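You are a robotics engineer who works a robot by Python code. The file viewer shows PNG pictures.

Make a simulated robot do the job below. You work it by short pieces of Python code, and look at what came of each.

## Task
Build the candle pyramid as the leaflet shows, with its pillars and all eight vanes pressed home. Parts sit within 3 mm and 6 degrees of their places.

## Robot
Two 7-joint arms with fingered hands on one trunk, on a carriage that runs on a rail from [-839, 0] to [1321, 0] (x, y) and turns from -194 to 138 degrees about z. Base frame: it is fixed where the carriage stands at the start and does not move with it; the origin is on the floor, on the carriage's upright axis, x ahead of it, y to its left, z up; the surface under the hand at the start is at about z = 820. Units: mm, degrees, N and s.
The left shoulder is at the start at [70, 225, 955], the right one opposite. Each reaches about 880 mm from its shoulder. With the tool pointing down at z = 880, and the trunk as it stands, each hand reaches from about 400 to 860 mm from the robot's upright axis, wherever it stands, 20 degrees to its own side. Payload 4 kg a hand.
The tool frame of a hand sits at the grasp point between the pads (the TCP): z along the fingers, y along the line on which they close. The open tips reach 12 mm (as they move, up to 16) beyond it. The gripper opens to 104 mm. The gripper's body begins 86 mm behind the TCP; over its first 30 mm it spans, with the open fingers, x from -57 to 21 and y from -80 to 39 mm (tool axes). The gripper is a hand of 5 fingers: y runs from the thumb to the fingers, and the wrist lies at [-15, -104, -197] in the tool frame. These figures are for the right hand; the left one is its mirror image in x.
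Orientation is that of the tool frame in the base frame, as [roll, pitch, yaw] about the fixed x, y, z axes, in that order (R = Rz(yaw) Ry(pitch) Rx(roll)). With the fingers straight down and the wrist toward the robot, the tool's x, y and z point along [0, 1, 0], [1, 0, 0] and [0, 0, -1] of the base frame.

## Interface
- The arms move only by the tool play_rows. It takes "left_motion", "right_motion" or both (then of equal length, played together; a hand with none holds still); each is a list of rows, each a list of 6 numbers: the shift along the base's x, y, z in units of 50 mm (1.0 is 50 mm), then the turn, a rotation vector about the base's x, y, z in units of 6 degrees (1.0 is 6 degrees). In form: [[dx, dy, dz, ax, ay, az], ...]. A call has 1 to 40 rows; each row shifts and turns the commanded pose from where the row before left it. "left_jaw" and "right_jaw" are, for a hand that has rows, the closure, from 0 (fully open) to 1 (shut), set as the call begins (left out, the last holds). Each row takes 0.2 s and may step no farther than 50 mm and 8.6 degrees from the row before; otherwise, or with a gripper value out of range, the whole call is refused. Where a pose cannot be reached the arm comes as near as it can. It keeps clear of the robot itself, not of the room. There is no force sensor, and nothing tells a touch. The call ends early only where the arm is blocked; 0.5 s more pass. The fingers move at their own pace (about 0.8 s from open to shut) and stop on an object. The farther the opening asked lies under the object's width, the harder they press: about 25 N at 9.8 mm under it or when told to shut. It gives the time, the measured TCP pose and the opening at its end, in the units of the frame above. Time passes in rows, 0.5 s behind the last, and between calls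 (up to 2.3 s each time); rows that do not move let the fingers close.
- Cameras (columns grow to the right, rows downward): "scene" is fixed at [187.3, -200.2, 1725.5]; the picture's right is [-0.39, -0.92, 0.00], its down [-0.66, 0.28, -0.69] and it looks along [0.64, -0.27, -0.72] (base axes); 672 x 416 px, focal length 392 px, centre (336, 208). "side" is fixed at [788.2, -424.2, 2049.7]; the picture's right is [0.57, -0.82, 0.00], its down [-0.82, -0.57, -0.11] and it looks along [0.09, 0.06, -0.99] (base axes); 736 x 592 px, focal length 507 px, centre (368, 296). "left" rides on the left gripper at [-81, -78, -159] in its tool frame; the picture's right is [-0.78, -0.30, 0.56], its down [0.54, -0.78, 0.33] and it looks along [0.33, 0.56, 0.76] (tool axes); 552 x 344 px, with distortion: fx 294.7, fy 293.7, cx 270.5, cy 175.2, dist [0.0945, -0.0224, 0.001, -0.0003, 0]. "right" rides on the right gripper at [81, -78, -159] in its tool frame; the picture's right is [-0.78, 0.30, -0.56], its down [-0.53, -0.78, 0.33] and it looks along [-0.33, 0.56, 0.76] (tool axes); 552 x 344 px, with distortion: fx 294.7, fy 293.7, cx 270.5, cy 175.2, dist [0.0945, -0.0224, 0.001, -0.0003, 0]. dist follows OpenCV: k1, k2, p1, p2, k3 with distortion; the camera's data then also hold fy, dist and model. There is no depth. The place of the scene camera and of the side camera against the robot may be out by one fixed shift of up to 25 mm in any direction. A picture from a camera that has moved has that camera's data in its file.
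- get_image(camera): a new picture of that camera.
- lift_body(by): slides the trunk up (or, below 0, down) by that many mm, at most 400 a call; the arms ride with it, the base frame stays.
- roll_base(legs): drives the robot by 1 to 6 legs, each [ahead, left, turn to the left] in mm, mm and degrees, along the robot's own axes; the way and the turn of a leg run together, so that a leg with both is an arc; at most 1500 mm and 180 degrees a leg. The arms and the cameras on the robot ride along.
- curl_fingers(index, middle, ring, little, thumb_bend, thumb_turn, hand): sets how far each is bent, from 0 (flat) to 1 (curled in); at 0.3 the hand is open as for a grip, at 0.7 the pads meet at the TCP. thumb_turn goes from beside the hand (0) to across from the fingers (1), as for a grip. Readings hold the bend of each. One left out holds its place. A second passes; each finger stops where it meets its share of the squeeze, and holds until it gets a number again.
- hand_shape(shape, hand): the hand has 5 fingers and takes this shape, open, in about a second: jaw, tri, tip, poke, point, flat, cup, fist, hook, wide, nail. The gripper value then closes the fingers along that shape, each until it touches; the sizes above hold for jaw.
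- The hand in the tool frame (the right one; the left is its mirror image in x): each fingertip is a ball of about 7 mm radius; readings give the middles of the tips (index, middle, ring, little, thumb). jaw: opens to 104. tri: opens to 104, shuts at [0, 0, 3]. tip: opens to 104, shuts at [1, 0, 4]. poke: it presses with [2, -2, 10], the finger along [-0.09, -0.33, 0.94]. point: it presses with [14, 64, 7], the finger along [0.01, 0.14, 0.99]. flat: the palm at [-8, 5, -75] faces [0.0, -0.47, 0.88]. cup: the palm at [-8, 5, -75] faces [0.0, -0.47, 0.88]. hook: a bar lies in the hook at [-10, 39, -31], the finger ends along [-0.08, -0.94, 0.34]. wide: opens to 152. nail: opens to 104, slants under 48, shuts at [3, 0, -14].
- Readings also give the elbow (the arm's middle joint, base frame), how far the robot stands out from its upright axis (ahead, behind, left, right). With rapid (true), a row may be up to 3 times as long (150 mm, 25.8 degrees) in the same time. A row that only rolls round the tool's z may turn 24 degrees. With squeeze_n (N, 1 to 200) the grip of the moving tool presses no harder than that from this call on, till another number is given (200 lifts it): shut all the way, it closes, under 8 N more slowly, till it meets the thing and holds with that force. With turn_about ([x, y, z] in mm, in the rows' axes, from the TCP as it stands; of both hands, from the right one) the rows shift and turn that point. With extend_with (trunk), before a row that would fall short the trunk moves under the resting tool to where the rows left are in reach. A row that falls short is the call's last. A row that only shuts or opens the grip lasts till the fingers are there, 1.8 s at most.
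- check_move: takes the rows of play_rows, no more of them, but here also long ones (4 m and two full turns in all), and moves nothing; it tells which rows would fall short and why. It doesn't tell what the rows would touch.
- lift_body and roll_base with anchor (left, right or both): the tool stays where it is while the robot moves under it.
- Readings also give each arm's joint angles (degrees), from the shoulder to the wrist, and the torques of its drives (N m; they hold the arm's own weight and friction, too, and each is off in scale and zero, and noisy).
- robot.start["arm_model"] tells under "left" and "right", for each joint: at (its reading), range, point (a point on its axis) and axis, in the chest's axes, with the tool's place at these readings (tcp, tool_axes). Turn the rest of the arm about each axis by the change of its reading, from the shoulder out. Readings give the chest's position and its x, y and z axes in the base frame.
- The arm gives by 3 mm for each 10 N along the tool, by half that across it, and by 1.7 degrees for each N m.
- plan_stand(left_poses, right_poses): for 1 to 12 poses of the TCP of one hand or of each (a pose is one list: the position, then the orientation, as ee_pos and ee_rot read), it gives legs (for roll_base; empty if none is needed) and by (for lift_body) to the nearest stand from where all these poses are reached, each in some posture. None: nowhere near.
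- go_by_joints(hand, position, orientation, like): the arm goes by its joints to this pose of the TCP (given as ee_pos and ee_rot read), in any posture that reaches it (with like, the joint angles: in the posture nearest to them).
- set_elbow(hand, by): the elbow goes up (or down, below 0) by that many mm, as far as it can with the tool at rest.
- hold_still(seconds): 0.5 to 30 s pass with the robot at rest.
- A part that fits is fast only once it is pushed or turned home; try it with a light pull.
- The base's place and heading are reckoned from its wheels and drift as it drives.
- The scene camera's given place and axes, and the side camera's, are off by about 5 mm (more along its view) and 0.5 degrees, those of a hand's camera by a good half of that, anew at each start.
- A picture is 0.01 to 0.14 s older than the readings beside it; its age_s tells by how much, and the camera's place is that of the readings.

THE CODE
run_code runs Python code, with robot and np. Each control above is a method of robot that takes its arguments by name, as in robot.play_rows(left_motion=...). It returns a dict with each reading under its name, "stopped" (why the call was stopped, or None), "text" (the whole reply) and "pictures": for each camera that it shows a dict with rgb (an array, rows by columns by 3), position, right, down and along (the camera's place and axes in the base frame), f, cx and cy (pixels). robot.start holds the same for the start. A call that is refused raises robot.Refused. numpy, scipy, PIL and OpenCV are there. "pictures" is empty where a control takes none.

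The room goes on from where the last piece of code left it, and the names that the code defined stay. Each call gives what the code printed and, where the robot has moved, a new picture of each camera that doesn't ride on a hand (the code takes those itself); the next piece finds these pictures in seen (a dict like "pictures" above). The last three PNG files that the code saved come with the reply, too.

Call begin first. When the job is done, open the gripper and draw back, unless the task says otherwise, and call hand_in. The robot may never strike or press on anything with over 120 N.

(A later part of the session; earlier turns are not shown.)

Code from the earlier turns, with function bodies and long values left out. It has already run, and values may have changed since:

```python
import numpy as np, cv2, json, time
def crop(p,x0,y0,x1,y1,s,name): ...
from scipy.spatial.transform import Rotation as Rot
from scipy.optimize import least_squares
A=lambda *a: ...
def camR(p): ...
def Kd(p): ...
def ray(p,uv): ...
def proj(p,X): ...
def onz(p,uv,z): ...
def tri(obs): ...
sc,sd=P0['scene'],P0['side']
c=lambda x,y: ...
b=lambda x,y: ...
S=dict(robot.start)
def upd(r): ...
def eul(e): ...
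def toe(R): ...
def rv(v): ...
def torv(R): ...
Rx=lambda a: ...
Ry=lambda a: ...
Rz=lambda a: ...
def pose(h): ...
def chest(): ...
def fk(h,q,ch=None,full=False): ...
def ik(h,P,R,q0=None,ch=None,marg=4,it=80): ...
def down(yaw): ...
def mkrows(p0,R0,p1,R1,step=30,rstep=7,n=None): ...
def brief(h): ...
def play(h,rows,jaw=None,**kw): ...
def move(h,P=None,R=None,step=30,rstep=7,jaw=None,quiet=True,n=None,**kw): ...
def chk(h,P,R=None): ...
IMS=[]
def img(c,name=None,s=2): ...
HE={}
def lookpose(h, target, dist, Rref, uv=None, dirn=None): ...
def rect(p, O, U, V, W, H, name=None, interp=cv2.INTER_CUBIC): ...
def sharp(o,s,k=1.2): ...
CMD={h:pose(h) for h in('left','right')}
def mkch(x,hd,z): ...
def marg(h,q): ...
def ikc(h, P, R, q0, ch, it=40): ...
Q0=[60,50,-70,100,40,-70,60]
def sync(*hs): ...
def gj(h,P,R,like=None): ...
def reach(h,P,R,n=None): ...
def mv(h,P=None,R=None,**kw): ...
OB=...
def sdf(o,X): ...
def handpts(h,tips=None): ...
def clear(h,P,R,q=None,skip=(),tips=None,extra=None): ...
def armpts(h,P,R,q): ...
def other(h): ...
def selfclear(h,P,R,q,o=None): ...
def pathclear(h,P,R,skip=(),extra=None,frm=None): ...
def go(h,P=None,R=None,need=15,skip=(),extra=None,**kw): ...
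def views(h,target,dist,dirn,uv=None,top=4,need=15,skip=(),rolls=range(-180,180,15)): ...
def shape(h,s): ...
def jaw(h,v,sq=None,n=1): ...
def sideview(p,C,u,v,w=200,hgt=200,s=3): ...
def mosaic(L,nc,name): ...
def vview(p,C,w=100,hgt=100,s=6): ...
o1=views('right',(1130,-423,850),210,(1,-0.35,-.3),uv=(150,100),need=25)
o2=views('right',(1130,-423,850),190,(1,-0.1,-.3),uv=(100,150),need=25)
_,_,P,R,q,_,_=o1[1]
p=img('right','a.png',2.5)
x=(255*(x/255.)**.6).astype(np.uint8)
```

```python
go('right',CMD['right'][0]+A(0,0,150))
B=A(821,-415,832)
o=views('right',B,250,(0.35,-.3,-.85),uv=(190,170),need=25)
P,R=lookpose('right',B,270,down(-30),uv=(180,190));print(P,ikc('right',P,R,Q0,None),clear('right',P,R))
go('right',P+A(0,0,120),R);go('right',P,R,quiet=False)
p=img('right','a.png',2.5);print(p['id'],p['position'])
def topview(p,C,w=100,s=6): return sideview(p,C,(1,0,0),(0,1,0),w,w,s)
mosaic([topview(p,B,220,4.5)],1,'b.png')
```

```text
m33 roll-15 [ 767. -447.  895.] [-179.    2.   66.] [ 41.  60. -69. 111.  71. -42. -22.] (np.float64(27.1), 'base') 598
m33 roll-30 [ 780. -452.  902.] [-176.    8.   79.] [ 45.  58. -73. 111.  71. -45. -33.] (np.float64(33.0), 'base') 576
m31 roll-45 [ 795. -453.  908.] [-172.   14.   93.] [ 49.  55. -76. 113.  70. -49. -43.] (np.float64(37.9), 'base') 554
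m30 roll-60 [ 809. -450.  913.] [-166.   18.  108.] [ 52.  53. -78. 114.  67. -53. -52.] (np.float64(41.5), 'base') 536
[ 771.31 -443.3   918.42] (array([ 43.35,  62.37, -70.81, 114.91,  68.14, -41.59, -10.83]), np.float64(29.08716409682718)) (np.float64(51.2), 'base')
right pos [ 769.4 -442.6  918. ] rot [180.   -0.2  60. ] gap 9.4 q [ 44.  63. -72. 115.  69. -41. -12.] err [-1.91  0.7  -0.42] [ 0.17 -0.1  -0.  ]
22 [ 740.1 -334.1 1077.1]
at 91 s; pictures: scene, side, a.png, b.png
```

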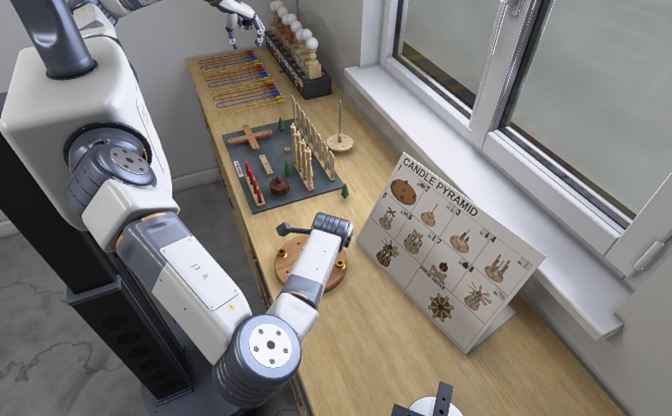

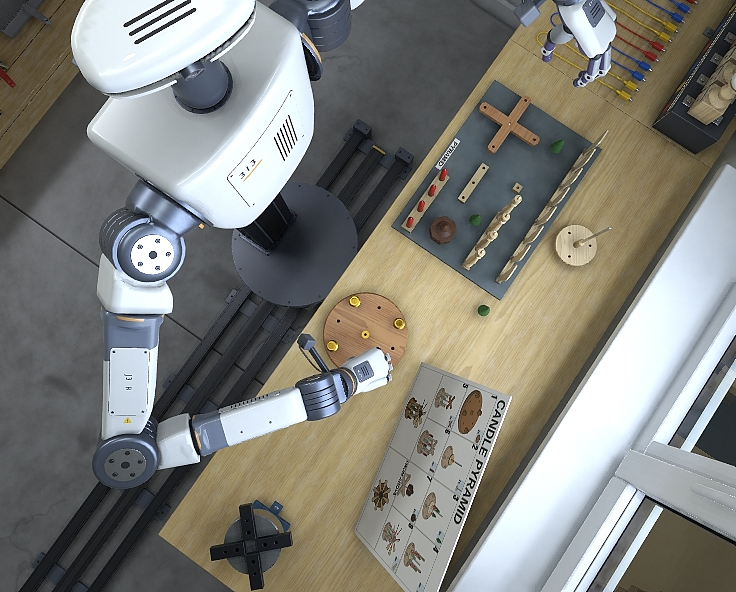

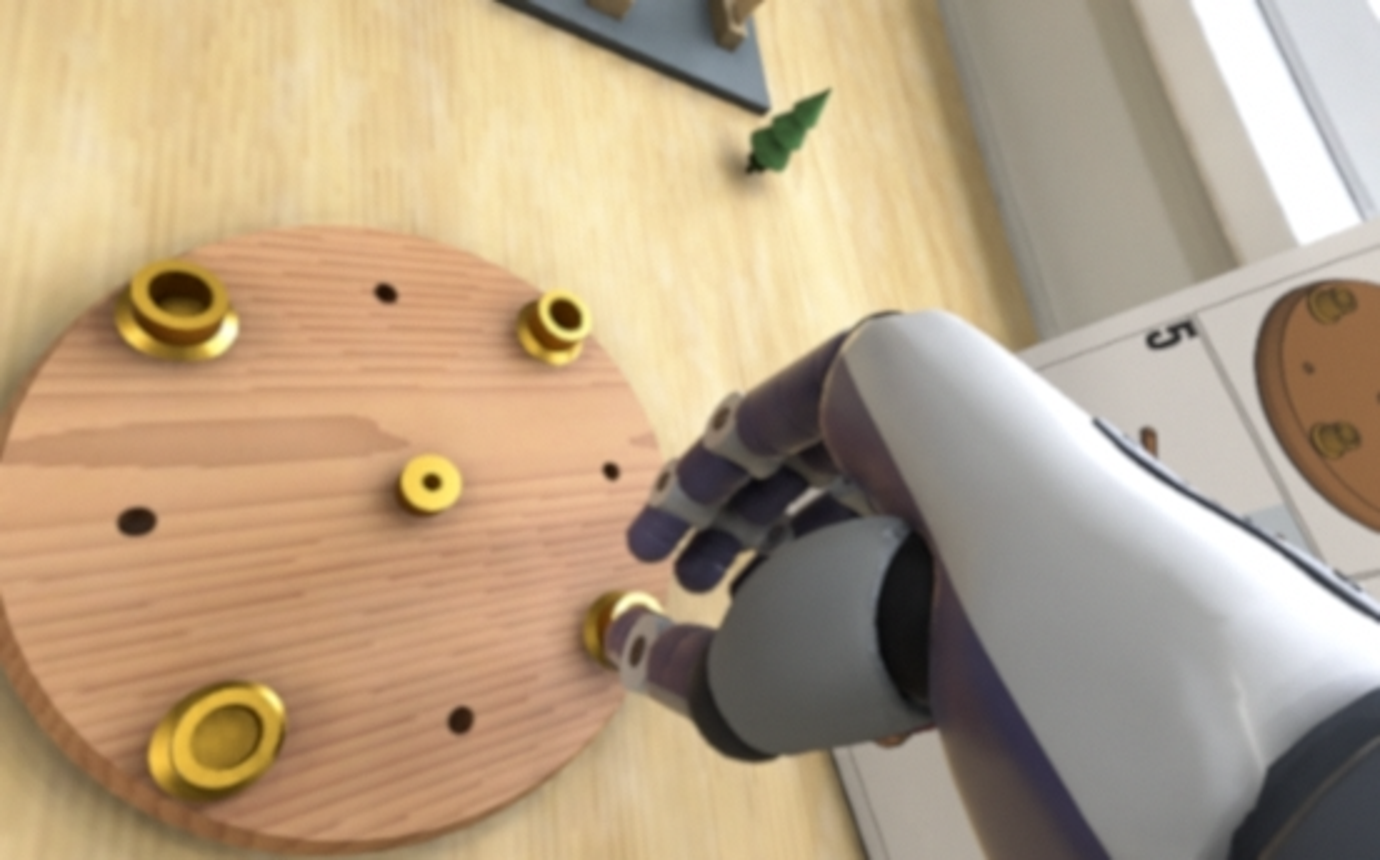

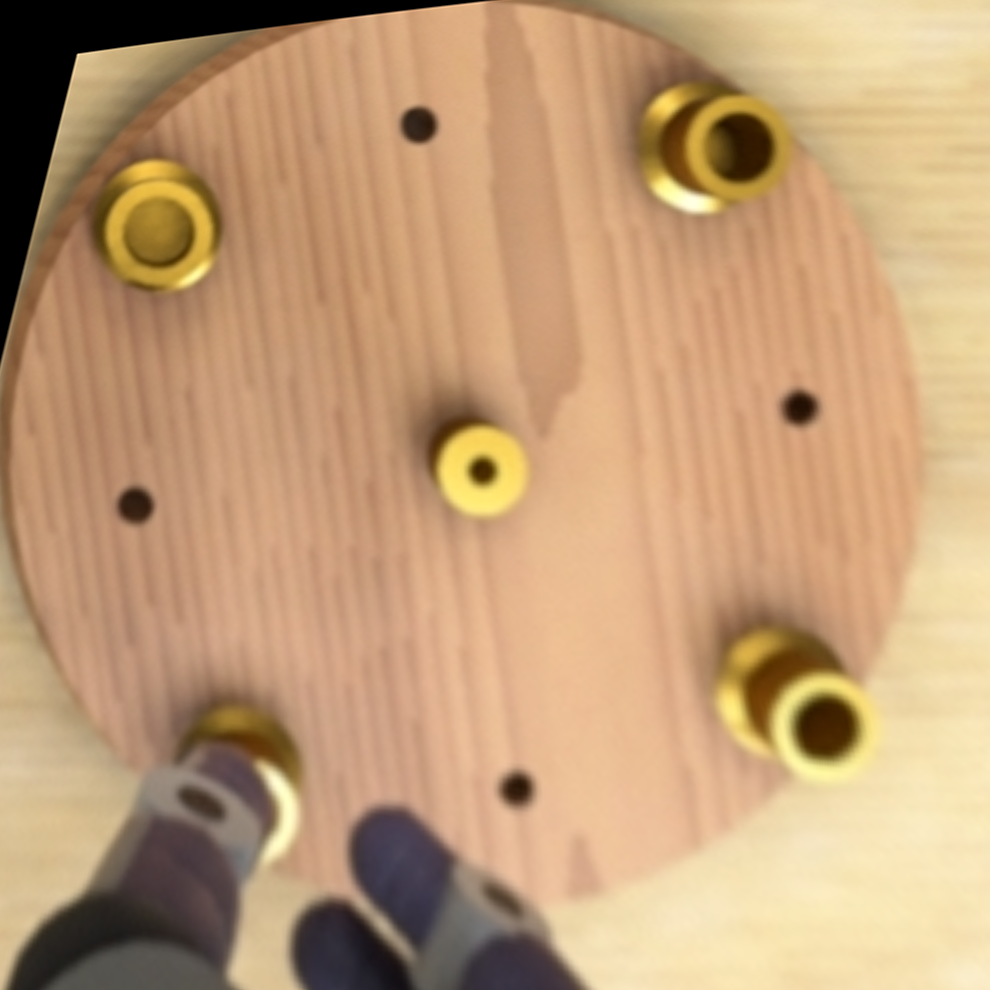

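```python
def blob(p,C,r,nrm=(0,0,1),s=5,dbg=False,srch=6):
    # centre of a dark round hole near C on the plane through C; returns pixel, point, radius, contrast
    n=A(nrm);u=np.cross(n,[0,1,0]) if abs(n[2])>.9 else np.cross(n,[0,0,1]);u/=np.linalg.norm(u);v=np.cross(n,u)
    w=2*(r*1.8+srch);N=int(w*s);uv=proj(p,C)
    if not(5<uv[0]<546 and 5<uv[1]<338) and p['rgb'].shape[1]==552: return None
    o=rect(p,A(C)-u*w/2-v*w/2,u*w,v*w,N,N).astype(np.float32).mean(2)
    yy,xx=np.mgrid[:N,:N];X=(xx+.5)*w/N-w/2;Y=w/2-(yy+.5)*w/N
    g=cv2.GaussianBlur(o,(0,0),r*s*.6)-cv2.GaussianBlur(o,(0,0),r*s*1.3);g[np.hypot(X,Y)>srch]=1e9
    i=np.unravel_index(g.argmin(),g.shape);cx,cy=X[i],Y[i]
    for k in range(4):
        d=np.hypot(X-cx,Y-cy);ring=o[(d>r*1.45)&(d<r*1.8)];bg=np.median(ring);dk=np.median(o[d<r*.5])
        if bg-dk<15: return None
        W=np.clip(((bg-o)/(bg-dk)-.25)/.5,0,1)*(d<r*1.5);cx,cy=(W*X).sum()/W.sum(),(W*Y).sum()/W.sum()
    rad=np.sqrt(W.sum()/np.pi)*w/N;Pn=A(C)+u*cx+v*cy
    dirty=(ring<bg-.35*(bg-dk)).mean()
    return dict(uv=proj(p,Pn),X=Pn,r=rad,con=bg-dk,dirty=dirty)
p=IMS[22]
tv=lambda x,y:A(B[0]-110+x/4.5,B[1]+110-y/4.5,832)
HB=[tv(800,408),tv(419,124),tv(135,505),tv(517,789)]
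HB.append(onz(p,proj(p,tv(483,470)),842));HB=np.array(HB);HR=[3.8]*4+[3]
for X,r in zip(HB,HR):print(blob(p,X,r))
CAL=[22]
rng=np.random.default_rng(1)
def calviews(h,lst):
    for yaw,rx,ry,dist,uv in lst:
        R=Rz(yaw)@Rx(rx)@Ry(ry)@down(0)
        P,R=lookpose(h,B,dist,R,uv=uv)
        q,m=ikc(h,P,R,S[h+'_joint angles'],None,it=8)
        try:
            if m<2: raise RuntimeError('ik')
            go(h,P,R,need=25)
        except RuntimeError as e: print('skip',yaw,rx,ry,str(e)[:150]);continue
        p=img(h);CAL.append(p['id']);print(p['id'],A(S[h+'_joint angles']).round(),[None if b is None else (b['X']-X).round(1)[:2].tolist() for b,X in[(blob(p,X,r),X) for X,r in zip(HB,HR)]])
calviews('right',[(-30,0,0,350,(150,110)),(0,0,0,280,(170,200)),(20,0,-15,300,(200,130)),(0,15,-20,300,(140,170)),(-30,15,-25,320,(200,110)),(-60,0,0,300,(170,170)),(-60,-20,0,330,(250,90)),(-30,-20,10,300,(150,200)),(-80,0,-15,320,(130,130)),(-45,20,0,330,(330,70)),(-30,0,0,400,(100,230))])
```

```text
{'uv': array([153.92, 116.92]), 'X': array([ 888.76, -395.7 ,  832.  ]), 'r': np.float32(3.722154), 'con': np.float32(147.33333), 'dirty': np.float64(0.0)}
{'uv': array([ 54.36, 208.22]), 'X': array([ 804.1 , -332.81,  832.  ]), 'r': np.float32(4.0107126), 'con': np.float32(130.0), 'dirty': np.float64(0.0)}
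{'uv': array([183.85, 287.7 ]), 'X': array([ 741.1 , -417.35,  832.  ]), 'r': np.float32(3.9394906), 'con': np.float32(115.66666), 'dirty': np.float64(0.0)}
{'uv': array([243.99, 188.06]), 'X': array([ 825.92, -480.42,  832.  ]), 'r': np.float32(3.6026971), 'con': np.float32(157.66667), 'dirty': np.float64(0.0)}
{'uv': array([172.28, 192.41]), 'X': array([ 815.1 , -406.57,  842.  ]), 'r': np.float32(2.9215996), 'con': np.float32(153.66666), 'dirty': np.float64(0.0)}
right pos [ 664.1 -457.3  962.2] rot [180.   -0.2  60. ] gap 9.4 q [ 46.  76. -67. 110.  95. -43. -37.] err [-3.42  0.1  -1.97] [ 0.17 -0.1  -0.  ]
23 [ 46.  76. -67. 110.  95. -43. -37.] [[1.9, 0.4], [3.1, -0.6], [4.1, 0.8], [2.8, 1.7], [2.9, 0.5]]
24 [ 52.  52. -71. 101.  94. -57. -53.] [[1.8, 0.3], [2.0, -0.2], [2.4, 0.3], [2.0, 0.6], [1.9, 0.2]]
25 [  49.   42.  -64.   64.  118.  -81. -103.] [None, None, [2.2, -8.9], [8.5, -3.5], None]
26 [ 48.  42. -63.  60. 126. -76. -84.] [None, None, None, None, None]
skip -30 15 -25 path clearance (np.float64(9.9), 'table') self 660.1
27 [ 37.  72. -70. 132.  32. -47.  44.] [None, None, None, None, [4.5, 4.8]]
skip -60 -20 0 ik
right pos [ 810.6 -428.1  968.3] rot [-170.2   19.9   59.7] gap 9.4 q [ 52.  52. -77. 131.  34. -71.  16.] err [-2.17  2.1  -3.1 ] [-0.01 -0.21 -0.23]
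28 [ 52.  52. -77. 131.  34. -71.  16.] [None, None, None, None, [6.1, -0.5]]
29 [ 10.  84. -72. 140. -30. -51.  99.] [None, None, None, None, [4.3, 5.0]]
skip -45 20 0 path clearance (np.float64(3.3), 'table') self 606.9
30 [ 61.  61. -64. 116.  84. -59. -10.] [None, None, None, None, [-0.2, 6.3]]
at 105 s; pictures: scene, side
```

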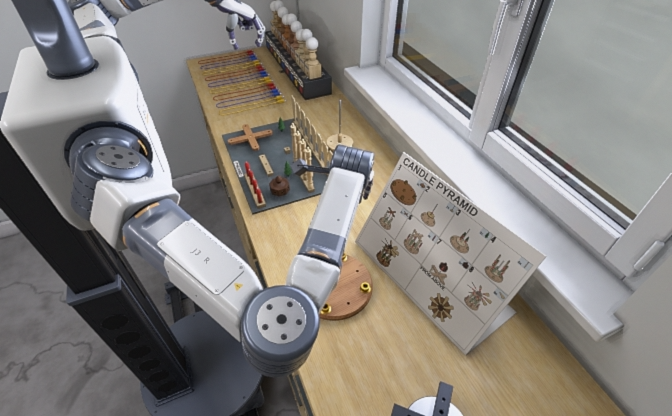

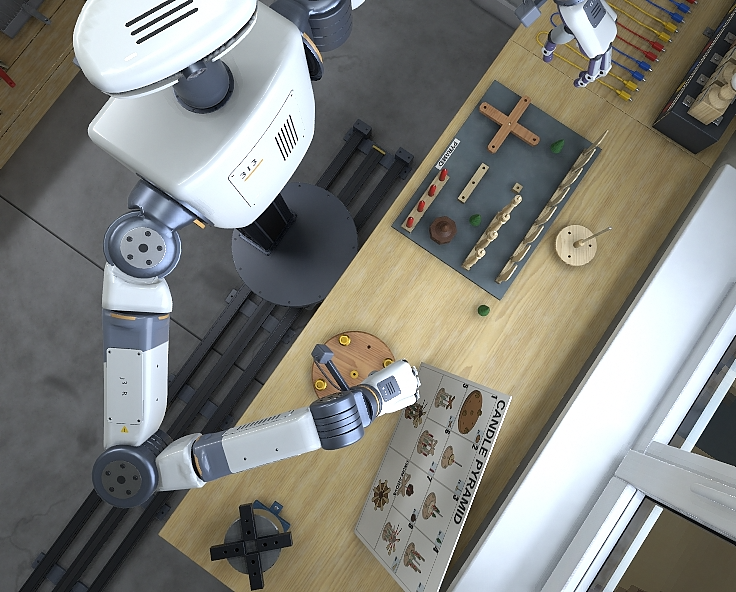

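```python
for i in range(22,31):
    p=IMS[i];print(i,p['tool'][0],toe(p['tool'][1]).round(),'cmd',p['cmd'][0],'cam',p['position'],clear('right',*p['tool']))
mosaic([IMS[i]['rgb'] for i in range(22,31)],3,'a.png')
print(OB['base'],B)
```

```text
22 [ 769.4 -442.6  918. ] [180.  -0.  60.] cmd [ 771.31 -443.3   918.42] cam [ 740.1 -334.1 1077.1] (np.float64(50.8), 'base')
23 [ 664.1 -457.3  962.2] [180.  -0.  60.] cmd [ 667.52 -457.4   964.17] cam [ 636.7 -349.5 1121.3] (np.float64(105.0), 'base')
24 [ 798.2 -464.5  931.6] [-180.    0.   90.] cmd [ 799.07 -465.74  932.43] cam [ 720.3 -385.2 1090.8] (np.float64(64.4), 'base')
25 [ 736.1 -511.5  888.7] [165.  -0. 110.] cmd [ 736.54 -511.64  890.06] cam [ 597.9 -474.5 1021.6] (np.float64(26.7), 'base')
26 [ 743.9 -523.4  901.7] [160. -15.  90.] cmd [ 744.2  -523.19  902.44] cam [ 614.  -477.9 1040.4] (np.float64(43.7), 'base')
27 [ 738.4 -403.4  941.3] [180.   0.  30.] cmd [ 739.5  -401.87  942.13] cam [ 770.  -294.6 1100.6] (np.float64(74.1), 'base')
28 [ 810.6 -428.1  968.3] [-170.   20.   60.] cmd [ 812.77 -430.2   971.4 ] cam [ 834.6 -289.3 1104. ] (np.float64(97.3), 'base')
29 [ 688.8 -335.9  928.7] [165.  -0.  10.] cmd [ 690.37 -335.77  930.09] cam [ 748.  -206.9 1062.5] (np.float64(74.1), 'base')
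30 [ 775.2 -490.5 1065.7] [-180.    0.   60.] cmd [ 777.12 -489.47 1065.15] cam [ 747.  -382.4 1224.5] (np.float64(159.7), 'leaf')
('c', np.float64(821.0), np.float64(-415.0), 103, np.float64(855.0)) [ 821. -415.  832.]
at 105 s; pictures: a.png
```

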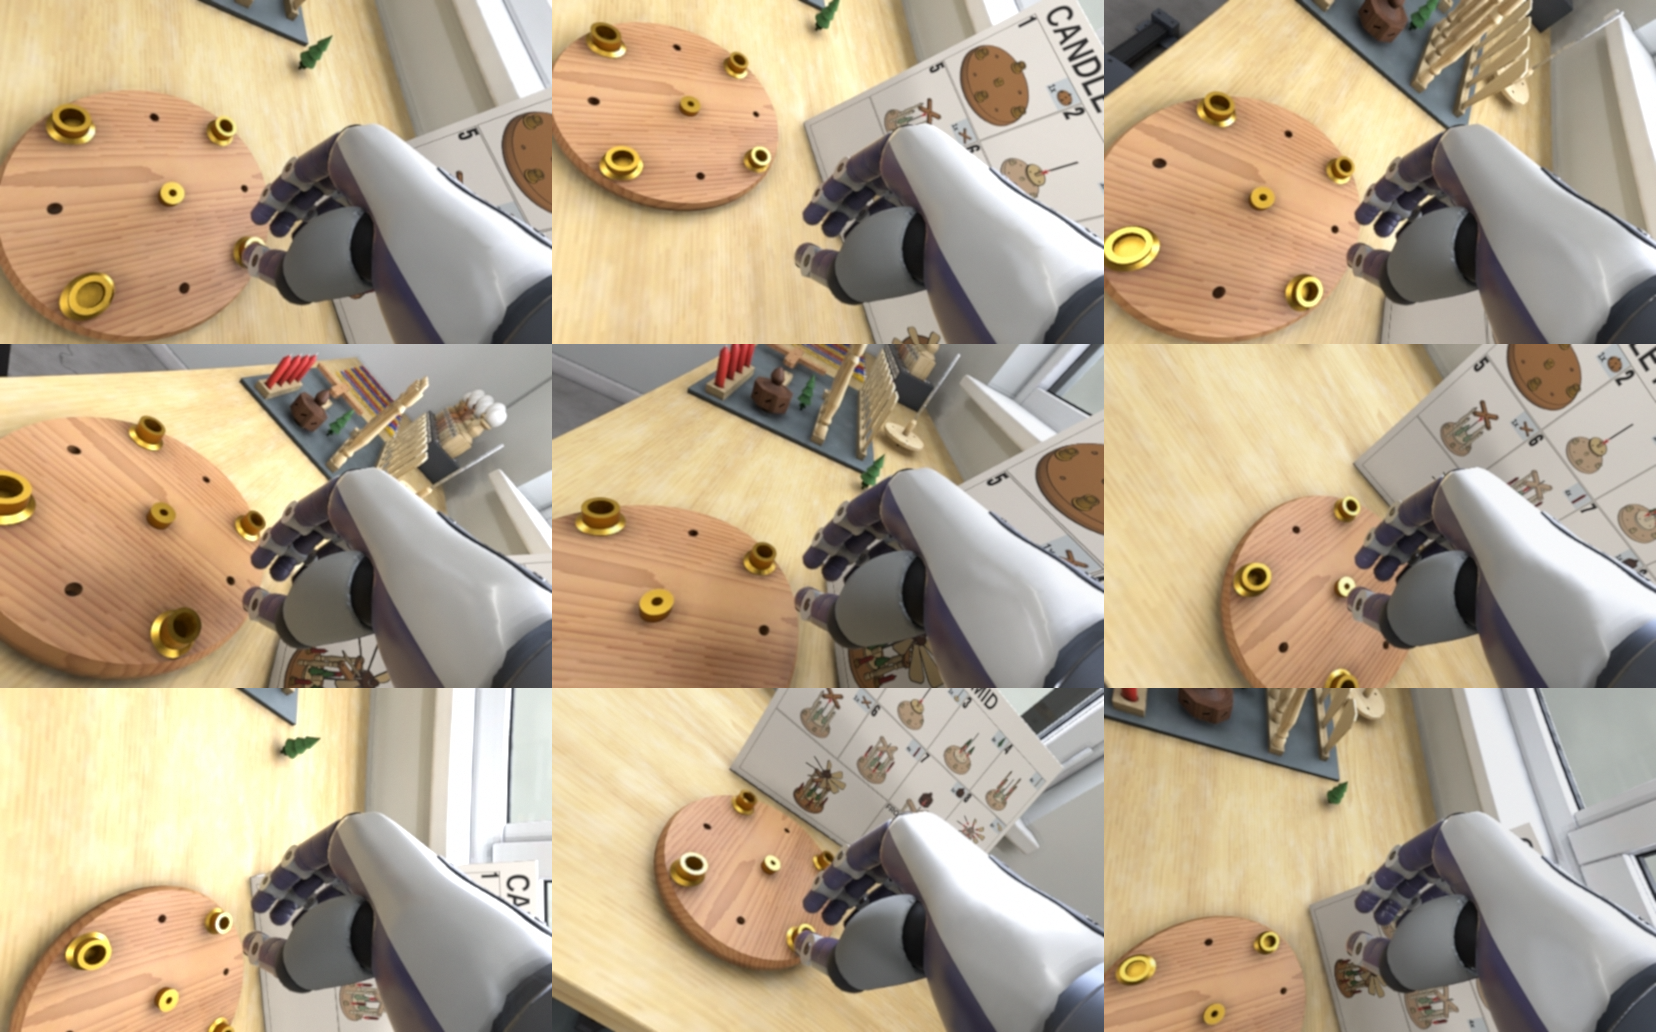

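```python
for i,uvs,c in[(25,[(74,106),(206,135),(231,236),(73,245)],(162,168)),(26,[(141,189),(212,286)],(105,257)),(27,[(192,186),(179,304)],(242,243)),(28,[(162,230),(226,283)],(168,312)),(29,[(155,138),(235,142),(188,232)],(219,175)),(30,[(104,254),(179,303)],(110,326))]:
    print(i,onz(IMS[i],uvs,832).round(1).tolist(),onz(IMS[i],c,842))
print(HB)
mosaic([cv2.resize(IMS[i]['rgb'],None,fx=2,fy=2,interpolation=cv2.INTER_CUBIC) for i in (24,25)],1,'a.png')
print(onz(seen['side'],(354,375),842),onz(sd,(365.5,334),842))
```

```text
25 [[739.1, -356.8, 832.0], [822.2, -421.3, 832.0], [757.4, -504.3, 832.0], [673.9, -438.7, 832.0]] [ 747.17 -429.37  842.  ]
26 [[800.7, -429.4, 832.0], [734.1, -511.1, 832.0]] [ 726.9  -436.98  842.  ]
27 [[797.4, -430.7, 832.0], [715.3, -365.2, 832.0]] [ 723.84 -438.4   842.  ]
28 [[793.7, -432.9, 832.0], [728.3, -515.9, 832.0]] [ 719.26 -440.72  842.  ]
29 [[798.3, -432.1, 832.0], [733.2, -515.0, 832.0], [716.8, -366.6, 832.0]] [ 725.77 -438.32  842.  ]
30 [[794.9, -428.8, 832.0], [730.0, -510.3, 832.0]] [ 721.53 -437.3   842.  ]
[[ 888.78 -395.67  832.  ]
 [ 804.11 -332.56  832.  ]
 [ 741.   -417.22  832.  ]
 [ 825.89 -480.33  832.  ]
 [ 815.15 -406.35  842.  ]]
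[ 721.68 -430.4   842.  ] [ 816.28 -397.44  842.  ]
at 105 s; pictures: a.png
```

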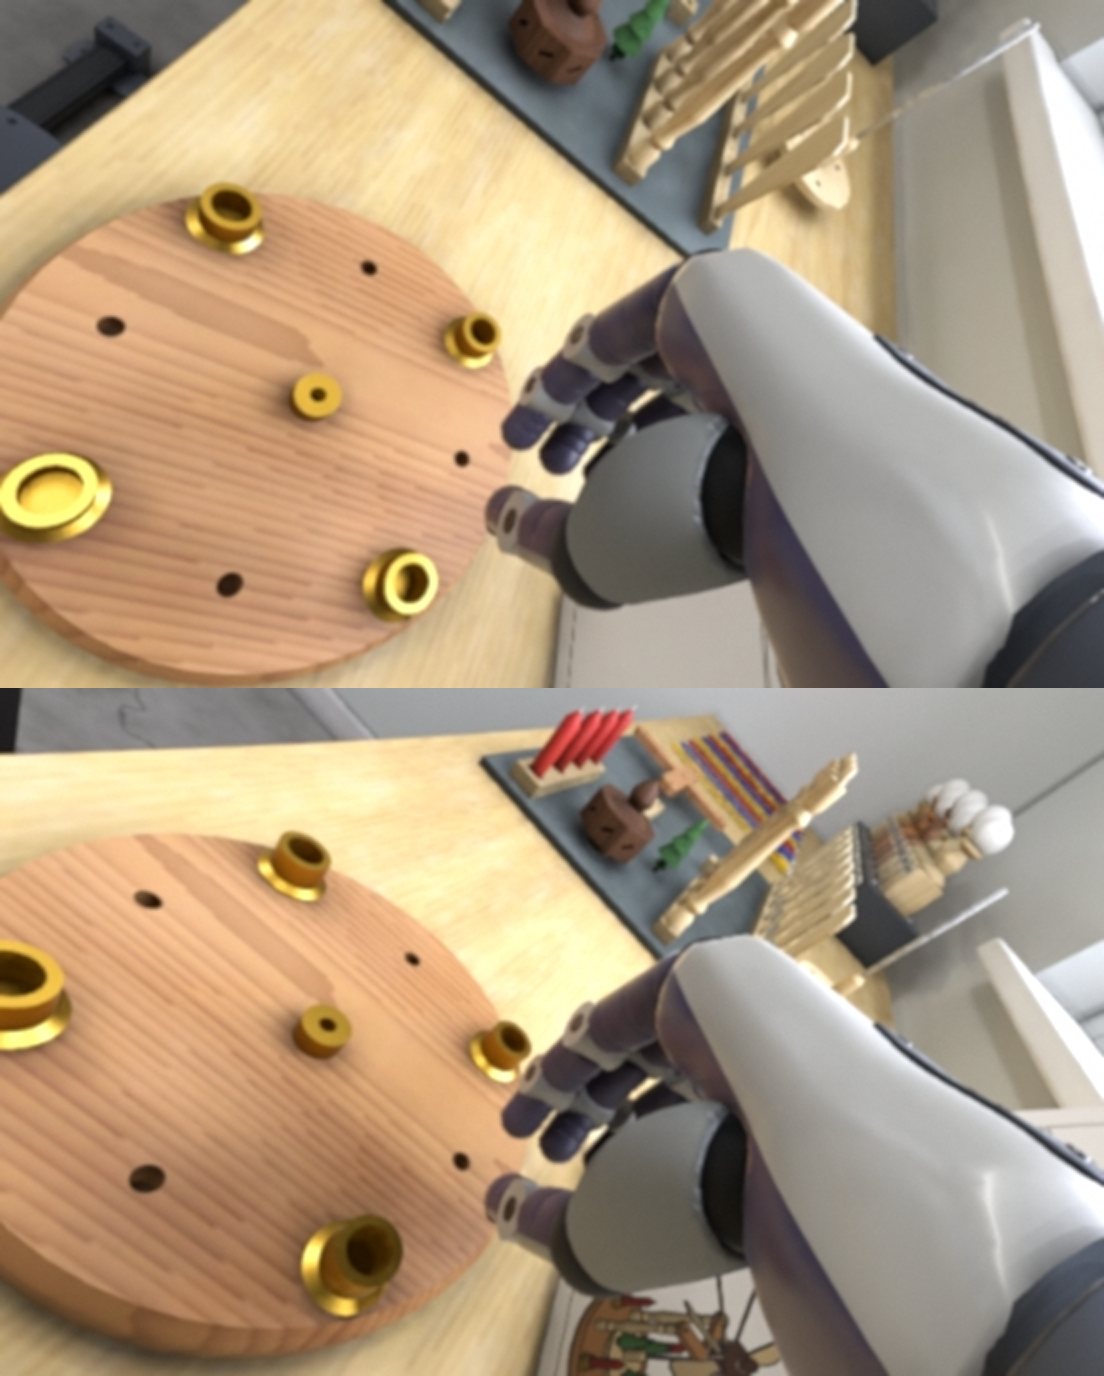

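```python
HBold=HB.copy();HB=HB+A(723.5-815.15,-438.5+406.35,0);B=A(723,-438,832);OB['base']=('c',723,-438,103,855)
CAL=[26,27,28,29,30]
calviews('right',[(-30,0,0,300,(170,170)),(0,0,0,290,(170,200)),(-60,0,0,300,(170,170)),(-60,-15,0,320,(220,100)),(-40,-20,10,300,(150,200)),(-80,0,-10,330,(130,130)),(-30,0,0,400,(100,230)),(-10,0,0,360,(230,80))])
go('right',(560,-420,1150),down(-60))
go('left',(1050,-450,1200),down(-120))
```

```text
right pos [ 643.3 -467.1  940.1] rot [-180.     0.1   59.9] gap 9.4 q [ 43.  74. -66. 105.  98. -42. -43.] err [-2.56  0.28 -2.03] [-0.09  0.05 -0.1 ]
31 [ 43.  74. -66. 105.  98. -42. -43.] [[4.1, -2.6], [6.2, -0.4], [4.0, 2.0], [1.8, -0.3], [4.0, -0.4]]
32 [ 51.  60. -66.  93. 106. -64. -70.] [[3.5, -0.4], [5.3, 1.1], [3.6, 3.0], [1.6, 1.4], [3.3, 1.1]]
33 [ 36.  84. -67. 122.  53. -31.  23.] [[0.7, -1.5], [3.4, 0.1], [1.7, 2.8], [-1.0, 1.1], [1.1, 0.4]]
34 [ 23.  92. -74. 136.  -0. -38.  59.] [[2.5, -6.2], [4.3, -3.9], [1.9, -2.7], [0.3, -5.0], [2.2, -4.8]]
35 [ 47.  66. -69. 129.  40. -63.  14.] [[-1.7, -2.4], [0.5, -0.2], [-2.0, 1.9], [-4.0, -0.1], [-2.0, -0.5]]
right pos [ 588.8 -360.6  945.9] rot [170.1  -0.2   9.6] gap 9.4 q [ 28.  99. -80. 133. -19. -28. 101.] err [-2.98  1.04 -0.36] [ 0.13 -0.18 -0.4 ]
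36 [ 28.  99. -80. 133. -19. -28. 101.] [[3.6, -3.1], [6.3, -1.1], [4.4, 1.5], [1.7, -0.5], [3.8, -1.1]]
37 [ 37.  60. -30. 106.  88. -74. -30.] [[-0.5, -0.6], None, [0.9, 3.9], [-2.0, 2.3], [-0.0, 1.5]]
38 [ 20.  63. -26.  80. 103. -76. -84.] [[6.6, -2.9], [8.9, -0.8], [6.9, 1.5], [4.7, -0.4], [7.1, -0.8]]
at 124 s; pictures: scene, side
```

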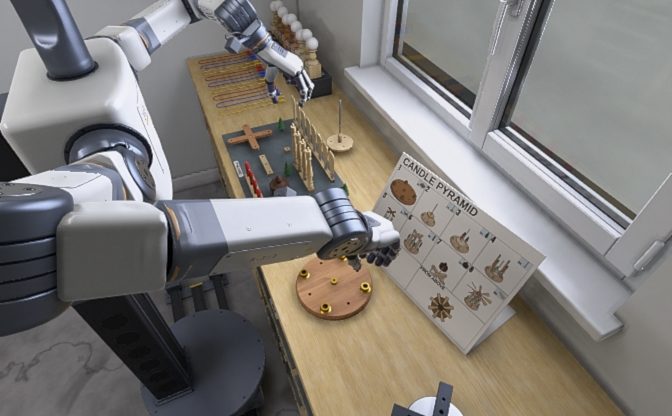

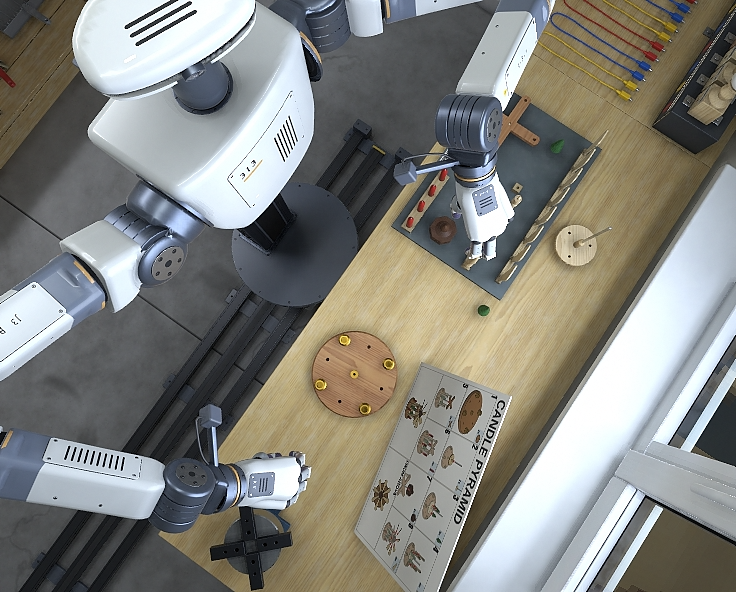

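```python
def basepts(b):
    # b: x,y,z,yaw,R,hboss
    a=np.radians(b[3]+np.arange(4)*90)
    return np.vstack([np.c_[b[0]+b[4]*np.cos(a),b[1]+b[4]*np.sin(a),np.full(4,b[2])],[b[0],b[1],b[2]+b[5]]])
def setcam(p,pos,Rc):
    q=dict(p);q['position']=pos;q['right'],q['down'],q['along']=Rc.T;return q
def detect(p,pts,srch=9):
    o={}
    for j,(X,r) in enumerate(zip(pts,HR)):
        b=blob(p,X,r,srch=srch if j<4 else srch)
        if b and abs(b['r']-r)<.6 and b['dirty']<.03 and b['con']>50: o[j]=b['uv']
    return o
OBS={i:detect(IMS[i],HB+A(2,0,0)) for i in CAL}
for i in(22,23,24):OBS[i]=detect(IMS[i],HBold+A(2,0,0))
print({i:list(o) for i,o in OBS.items()})
# what does the picture pose add over the tool reading?
for i in sorted(OBS):
    p=IMS[i];P,R=p['tool'];print(i,(R.T@(p['position']-P)),torv(R.T@camR(p)@HE['right'][1].T),' meas-cmd',P-p['cmd'][0])
```

```text
{26: [0, 3, 4], 27: [0, 1, 4], 28: [0, 3, 4], 29: [0, 1, 3, 4], 30: [0, 3, 4], 31: [0, 1, 2, 3, 4], 32: [0, 1, 2, 3, 4], 33: [0, 1, 2, 3, 4], 34: [0, 1, 2, 3, 4], 35: [0, 1, 2, 3, 4], 36: [0, 1, 2, 3, 4], 37: [0, 2, 3, 4], 38: [0, 1, 2, 3, 4], 22: [0, 1, 2, 3, 4], 23: [0, 1, 2, 3, 4], 24: [0, 1, 2, 3, 4]}
22 [  79.87  -79.62 -158.82] [-0.17 -0.05 -0.15]  meas-cmd [-1.91  0.7  -0.42]
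23 [  80.21  -77.63 -158.82] [-0.17 -0.12 -0.06]  meas-cmd [-3.42  0.1  -1.97]
24 [  79.3   -78.18 -159.06] [-0.08 -0.19 -0.02]  meas-cmd [-0.87  1.24 -0.83]
26 [  78.98  -80.29 -159.68] [-0.08 -0.01  0.03]  meas-cmd [-0.3  -0.21 -0.74]
27 [  81.21  -78.43 -159.58] [-0.12 -0.07  0.12]  meas-cmd [-1.1  -1.53 -0.83]
28 [  77.88  -77.95 -161.6 ] [-0.2  -0.11  0.  ]  meas-cmd [-2.17  2.1  -3.1 ]
29 [  81.2   -78.12 -159.22] [-0.03 -0.14  0.03]  meas-cmd [-1.57 -0.13 -1.39]
30 [  79.52  -79.03 -158.53] [-0.17 -0.08  0.02]  meas-cmd [-1.92 -1.03  0.55]
31 [  80.55  -78.3  -160.54] [-0.07 -0.09  0.04]  meas-cmd [-2.56  0.28 -2.03]
32 [  81.86  -79.6  -159.02] [-0.12 -0.12  0.  ]  meas-cmd [ 0.29 -0.52 -0.38]
33 [  78.99  -77.95 -159.  ] [-0.05 -0.11 -0.13]  meas-cmd [-1.7   0.97 -0.53]
34 [  80.08  -79.11 -159.58] [-0.07 -0.24  0.04]  meas-cmd [-1.1  -0.64 -1.29]
35 [  80.09  -78.81 -158.94] [-0.03 -0.02  0.02]  meas-cmd [-1.56  0.54  0.6 ]
36 [  80.65  -78.23 -159.55] [-0.07  0.07 -0.02]  meas-cmd [-2.98  1.04 -0.36]
37 [  79.07  -80.05 -160.56] [-0.14 -0.17  0.06]  meas-cmd [-0.12 -1.03 -0.05]
38 [  79.98  -78.53 -160.07] [-0.07 -0.09 -0.04]  meas-cmd [-1.21  0.14 -0.87]
at 124 s; pictures: none, as the robot has not moved
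```

```python
HN={'right':(A(80.0,-78.8,-159.5),rv([-.1,-.1,0])@HE['right'][1]),'left':(A(-81,-78,-159),HE['left'][1])}
def meanR(Rs,w=None): return Rot.from_matrix(np.array(Rs)).mean(w).as_matrix()
def toolsrc(p,src):
    h=p['cam']
    if src=='tool':return p['tool']
    if src=='cmd':return p['cmd']
    U,_,Vt=np.linalg.svd(camR(p));Rc=U@Vt;R=Rc@HN[h][1].T;c=(p['position']-R@HN[h][0],R)
    if src=='cam':return c
    return (c[0]+p['tool'][0])/2,meanR([c[1],p['tool'][1]])
def BA(ids,h,src,sp=.6,sr=.08,grp=lambda i:0 if i>24 else 1,b0=((725,-439,832,6),(817,-406,832,8))):
    ng=len(b0)
    def unpack(x):
        he=(HN[h][0]+x[:3],rv(x[3:6])@HN[h][1]);bs=[np.r_[x[8+4*g:12+4*g],x[6],x[7]] for g in range(ng)]
        return he,bs,x[8+4*ng:].reshape(-1,6)
    def res(x):
        he,bs,D=unpack(x);r=[x[:3]/3,x[3:6]/.4,[(x[6]-75)/.3]]
        if ng>1:r.append([(bs[0][2]-bs[1][2])/.1])
        for k,i in enumerate(ids):
            p=IMS[i];P,R=TS[k];R=rv(D[k,3:])@R;P=P+D[k,:3]
            q=setcam(p,P+R@he[0],R@he[1]);X=basepts(bs[grp(i)]);js=list(OBS[i])
            r.append(((proj(q,X[js])-A([OBS[i][j] for j in js]))/.1).ravel());r+= [D[k,:3]/sp,D[k,3:]/sr]
        return np.concatenate(r)
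    TS=[toolsrc(IMS[i],src) for i in ids]
    x0=np.r_[np.zeros(6),75,10,np.ravel(b0),np.zeros(6*len(ids))]
    s=least_squares(res,x0,loss='soft_l1',f_scale=2);he,bs,D=unpack(s.x);cov=np.linalg.inv(s.jac.T@s.jac)
    print(src,'cost %.1f'%s.cost,'he',s.x[:6],'sd',np.sqrt(np.diag(cov))[:6],'bases',bs,'rms D',np.sqrt((D**2).mean(0)))
    return he,bs,D,s
ids=sorted(OBS)
for src in('cmd','tool','cam','avg'): he,bs,D,s=BA(ids,'right',src)
print(np.c_[ids,D])
```

```text
cmd cost 104.1 he [-0.61  4.21 -0.43  0.12  0.17 -0.01] sd [0.51 0.53 1.03 0.04 0.04 0.12] bases [array([ 727.43, -437.59,  840.59,    6.83,   72.01,   10.04]), array([ 818.32, -406.31,  840.61,    8.28,   72.01,   10.04])] rms D [0.65 0.65 0.64 0.08 0.08 0.19]
tool cost 92.0 he [ 0.77  2.99 -0.46  0.12  0.06 -0.06] sd [0.53 0.56 1.08 0.04 0.04 0.12] bases [array([ 726.02, -436.6 ,  839.14,    6.71,   72.22,   10.05]), array([ 815.92, -404.32,  839.15,    8.33,   72.22,   10.05])] rms D [0.58 0.74 0.78 0.05 0.04 0.19]
cam cost 89.8 he [ 0.21  3.8  -0.31  0.13  0.07  0.03] sd [0.52 0.54 1.09 0.04 0.04 0.11] bases [array([ 726.06, -437.57,  839.26,    6.6 ,   72.17,   10.05]), array([ 816.95, -405.45,  839.26,    8.32,   72.17,   10.05])] rms D [0.77 0.47 0.69 0.05 0.04 0.19]
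avg cost 81.7 he [ 0.41  3.34 -0.25  0.12  0.06 -0.02] sd [0.52 0.52 1.05 0.04 0.04 0.12] bases [array([ 725.96, -437.06,  839.1 ,    6.66,   72.19,   10.04]), array([ 816.34, -404.94,  839.1 ,    8.33,   72.19,   10.04])] rms D [0.59 0.45 0.64 0.04 0.04 0.19]
[[22.    0.77  0.34 -0.94  0.01 -0.02  0.02]
 [23.   -0.3   0.22  1.52  0.01 -0.04  0.03]
 [24.   -0.38 -0.62 -0.45  0.    0.04 -0.03]
 [26.    0.16  0.7  -0.28 -0.15  0.07  0.67]
 [27.   -1.14  0.58 -0.19  0.02  0.03  0.  ]
 [28.    0.71 -0.87  0.21 -0.05  0.01  0.02]
 [29.   -0.25 -0.04  0.73  0.02  0.02 -0.  ]
 [30.    0.66 -0.26 -0.13 -0.02 -0.03  0.02]
 [31.   -0.6   0.34 -0.06  0.03  0.03  0.01]
 [32.   -1.06 -0.28 -0.74 -0.01  0.03 -0.31]
 [33.    0.45 -0.31  0.61 -0.01 -0.04  0.01]
 [34.   -0.41  0.59 -0.01  0.02 -0.04 -0.1 ]
 [35.    0.57 -0.19 -0.72 -0.05 -0.08  0.01]
 [36.    0.07  0.02  0.53 -0.01 -0.    0.04]
 [37.    0.49 -0.54 -0.37 -0.03 -0.02 -0.03]
 [38.   -0.02  0.26  0.71  0.02 -0.04  0.  ]]
at 124 s; pictures: none, as the robot has not moved
```

```python
import inspect
def BA(ids,h,src,sp=.6,sr=.06,grp=lambda i:0,b0=((725,-439,839,6),),Rp=(72,.5),hp=(3,.4)):
    ng=len(b0)
    def unpack(x):
        he=(HN[h][0]+x[:3],rv(x[3:6])@HN[h][1]);bs=[np.r_[x[8+4*g:12+4*g],x[6],x[7]] for g in range(ng)]
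        return he,bs,x[8+4*ng:].reshape(-1,6)
    def res(x,rep=False):
        he,bs,D=unpack(x);r=[x[:3]/hp[0],x[3:6]/hp[1],[(x[6]-Rp[0])/Rp[1]]];px=[]
        if ng>1:r.append([(bs[0][2]-bs[1][2])/.1])
        for k,i in enumerate(ids):
            p=IMS[i];P,R=TS[k];R=rv(D[k,3:])@R;P=P+D[k,:3]
            q=setcam(p,P+R@he[0],R@he[1]);X=basepts(bs[grp(i)]);js=list(OBS[i])
            e=(proj(q,X[js])-A([OBS[i][j] for j in js])).ravel();px.append(np.sqrt((e**2).mean()))
            r.append(e/.1);r+= [D[k,:3]/sp,D[k,3:]/sr]
        return A(px) if rep else np.concatenate(r)
    TS=[toolsrc(IMS[i],src) for i in ids]
    x0=np.r_[np.zeros(6),72,10,np.ravel(b0),np.zeros(6*len(ids))]
    s=least_squares(res,x0,loss='soft_l1',f_scale=2);he,bs,D=unpack(s.x);cov=np.linalg.inv(s.jac.T@s.jac)
    print(src,'cost %.1f'%s.cost,'he',s.x[:6],'sd',np.sqrt(np.diag(cov))[:6],'bases',bs,'rms D',np.sqrt((D**2).mean(0)),'px',res(s.x,True))
    return he,bs,D,s
ids=[i for i in sorted(OBS) if i!=26]
for src in('cmd','avg'): he,bs,D,s=BA(ids,'right',src,grp=lambda i:0 if i>24 else 1,b0=((725,-439,839,6),(817,-406,839,8)))
print(np.c_[ids,D])
HC={'right':he};BP=bs[0].copy()
```

```text
cmd cost 72.6 he [-0.55  4.18 -0.67  0.09  0.2  -0.  ] sd [0.55 0.55 1.31 0.04 0.04 0.12] bases [array([ 727.59, -437.29,  841.19,    6.85,   71.91,   10.01]), array([ 818.3 , -406.15,  841.21,    8.27,   71.91,   10.01])] rms D [0.7  0.66 0.67 0.02 0.05 0.09] px [0.07 0.04 0.06 0.03 0.06 0.07 0.09 0.07 0.06 0.05 0.07 0.07 0.08 0.09 0.08]
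avg cost 50.3 he [ 0.36  3.33 -0.45  0.1   0.08 -0.03] sd [0.56 0.53 1.33 0.04 0.04 0.12] bases [array([ 726.02, -436.77,  839.78,    6.7 ,   72.06,   10.01]), array([ 816.22, -404.84,  839.78,    8.34,   72.06,   10.01])] rms D [0.59 0.41 0.66 0.01 0.02 0.08] px [0.06 0.05 0.04 0.02 0.05 0.09 0.05 0.06 0.06 0.04 0.06 0.09 0.06 0.07 0.06]
[[22.    0.7   0.33 -0.91  0.01 -0.    0.01]
 [23.   -0.19  0.23  1.46  0.   -0.02  0.03]
 [24.   -0.44 -0.61 -0.46 -0.    0.03 -0.03]
 [27.   -1.3   0.7  -0.22  0.02  0.02  0.02]
 [28.    0.4  -0.85  0.32 -0.03  0.01  0.02]
 [29.   -0.34 -0.15  0.69  0.02  0.02  0.01]
 [30.    0.56 -0.08 -0.25 -0.   -0.01  0.02]
 [31.   -0.47  0.47 -0.12  0.02  0.03  0.02]
 [32.   -0.91 -0.14 -0.79 -0.    0.02 -0.27]
 [33.    0.52 -0.2   0.59 -0.   -0.02  0.03]
 [34.   -0.47  0.45  0.04  0.01 -0.02 -0.08]
 [35.    0.46 -0.15 -0.67 -0.03 -0.04  0.02]
 [36.    0.18 -0.02  0.49 -0.    0.01  0.05]
 [37.    0.55 -0.38 -0.57 -0.01 -0.01 -0.01]
 [38.    0.36  0.35  0.76  0.01 -0.02  0.01]]
at 124 s; pictures: none, as the robot has not moved
```

```python
HR=[3.8]*4+[3]
def cal(p,src='avg'):
    # picture with calibrated camera pose from the readings
    P,R=toolsrc(p,src);t,Rc=HC[p['cam']];q=setcam(p,P+R@t,R@Rc);q['T']=(P,R);return q
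def pnp(p,pts=None,obs=None,sp=1.5,sr=.1,srch=5):
    q=cal(p);pts=basepts(BP) if pts is None else pts
    obs=detect(q,pts,srch) if obs is None else obs
    js=list(obs);P,R=q['T'];t,Rc=HC[p['cam']]
    if not js: q['n']=0;return q
    def mk(x):
        R2=rv(x[3:])@R;P2=P+x[:3];z=setcam(p,P2+R2@t,R2@Rc);z['T']=(P2,R2);return z
    f=lambda x:np.r_[((proj(mk(x),pts[js])-A([obs[j] for j in js]))/.08).ravel(),x[:3]/sp,x[3:]/sr]
    s=least_squares(f,np.zeros(6),loss='soft_l1',f_scale=2);z=mk(s.x);z['n']=len(js);z['dx']=s.x;z['rms']=np.sqrt((s.fun[:2*len(js)]**2).mean())*.08;z['js']=js
    return z
def still(t=.5): return upd(robot.hold_still(seconds=t))
P,R=lookpose('right',A(726,-437,840),250,down(-40),uv=(170,180));print(P)
go('right',P+A(0,0,120),R);go('right',P,R)
for k in range(3):
    q=pnp(img('right'));print('settle',q['T'][0]-CMD['right'][0],torv(q['T'][1]@CMD['right'][1].T),q['n'],round(q['rms'],2),'read',q['tool'][0]-CMD['right'][0]);still()
for ax in range(3):
    o=[]
    for d in[.3]*4+[-.3]*4:
        e=np.zeros(3);e[ax]=d;move('right',CMD['right'][0]+e)
        q=pnp(img('right'));o.append(q['T'][0]-CMD['right'][0])
    print(ax);print(np.array(o).T)
```

```text
[ 667.66 -469.57  908.05]
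Traceback (most recent call last):
  File "code28", line 18, in <module>
    go('right',P+A(0,0,120),R);go('right',P,R)
                               ~~^^^^^^^^^^^^^
  File "code14", line 67, in go
    return mv(h,P,R,**kw)
  File "code13", line 9, in mv
    if not ok: raise RuntimeError(t)
               ^^^^^^^^^^^^^^^^^^^^^
RuntimeError: right hand would fall short: row 3 (row 3: joint 1 at its end (1 is at the shoulder); short by 18.0 mm and 0.0 degrees; another posture of the arm reaches the last pose; with extend_with the robot looks for a place from which the rows are in reach)
right fingertips at the last pose, as now bent (base frame): [[680.0, -473.0, 904.0], [669.0, -486.0, 904.0], [659.0, -499.0, 907.0], [650.0, -512.0, 920.0], [656.0, -461.0, 905.0]]
at 126 s; pictures: scene, side
```

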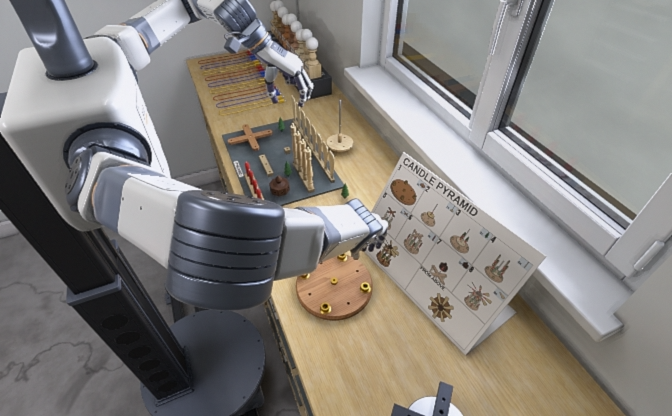

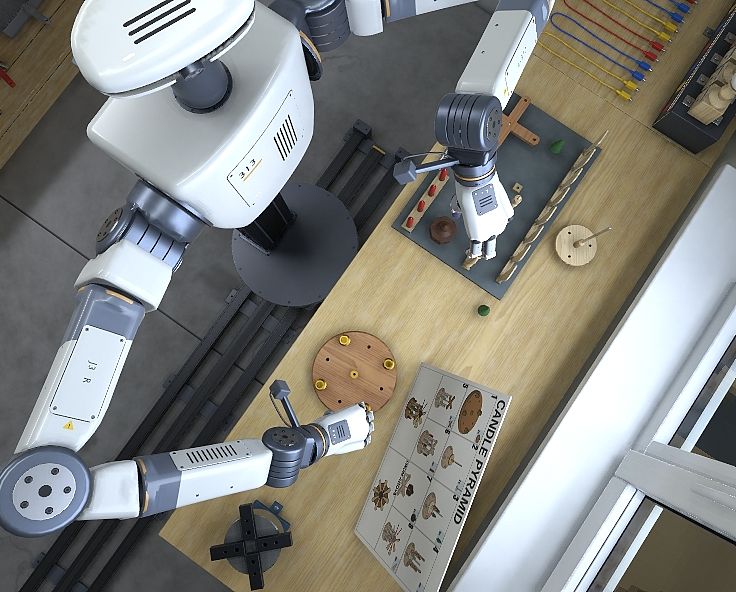

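```python
print(brief('right'))
go('right',CMD['right'][0]+A(0,30,130))
q,m=ikc('right',*CMD['right'],Q0,None);print(q,m)
gj('right',*CMD['right'],q)
go('right',P,R,quiet=False)
for k in range(3):
    q=pnp(img('right'));print('settle',q['T'][0]-CMD['right'][0],torv(q['T'][1]@CMD['right'][1].T),q['n'],round(q['rms'],2),'read',q['tool'][0]-CMD['right'][0]);still()
for ax in range(3):
    o=[]
    for d in[.3]*4+[-.3]*4:
        e=np.zeros(3);e[ax]=d;move('right',CMD['right'][0]+e)
        q=pnp(img('right'));o.append(q['T'][0]-CMD['right'][0])
    print(ax);print(np.array(o).T)
```

```text
right pos [ 666.7 -468.8 1028.8] rot [179.9  -0.2  50. ] gap 9.4 q [-42. 120.  11. 116. 125. -15. -36.]
[ 70.24  84.35 -61.21 123.47 100.49 -62.28 -11.58] 20.528158710954287
right pos [ 667.8 -438.7 1159. ] rot [179.9  -0.2  50. ] gap 9.4 q [ 58.  84. -49. 124. 100. -63. -12.] None elbow [391.5, -125.8, 1304.7]
right pos [ 669.  -468.7  907.3] rot [179.9  -0.3  50. ] gap 9.4 q [ 37.  70. -65. 106.  81. -35. -23.] err [ 1.34  0.87 -0.75] [ 0.17 -0.27 -0.  ]
settle [ 0.97  0.17 -0.87] [ 0.17 -0.21 -0.02] 5 0.06 read [ 1.34  0.87 -0.75]
settle [ 1.17  0.22 -0.82] [ 0.13 -0.2  -0.03] 5 0.06 read [ 1.44  0.97 -0.45]
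settle [ 1.18  0.32 -0.67] [ 0.13 -0.2  -0.04] 5 0.06 read [ 1.44  1.07 -0.35]
0
[[ 0.84  0.56  0.28 -0.02  0.29  0.59  0.3   0.35]
 [ 0.32  0.32  0.31  0.3   0.3   0.29  0.53  0.7 ]
 [-0.6  -0.63 -0.63 -0.65 -0.65 -0.65 -0.6  -0.62]]
1
[[ 0.28  0.27  0.28  0.28  0.33  0.3   0.31  0.3 ]
 [ 0.4   0.08 -0.23 -0.55 -0.22  0.05  0.35  0.65]
 [-0.62 -0.62 -0.56 -0.58 -0.59 -0.62 -0.6  -0.61]]
2
[[ 0.3   0.03  0.29  0.31  0.3   0.21  0.21 -0.15]
 [ 0.66  0.01  0.3   0.63  0.67  0.66  0.65  0.02]
 [-0.91 -0.34 -0.38 -0.75 -0.47 -0.17  0.14 -0.29]]
at 143 s; pictures: scene, side
```

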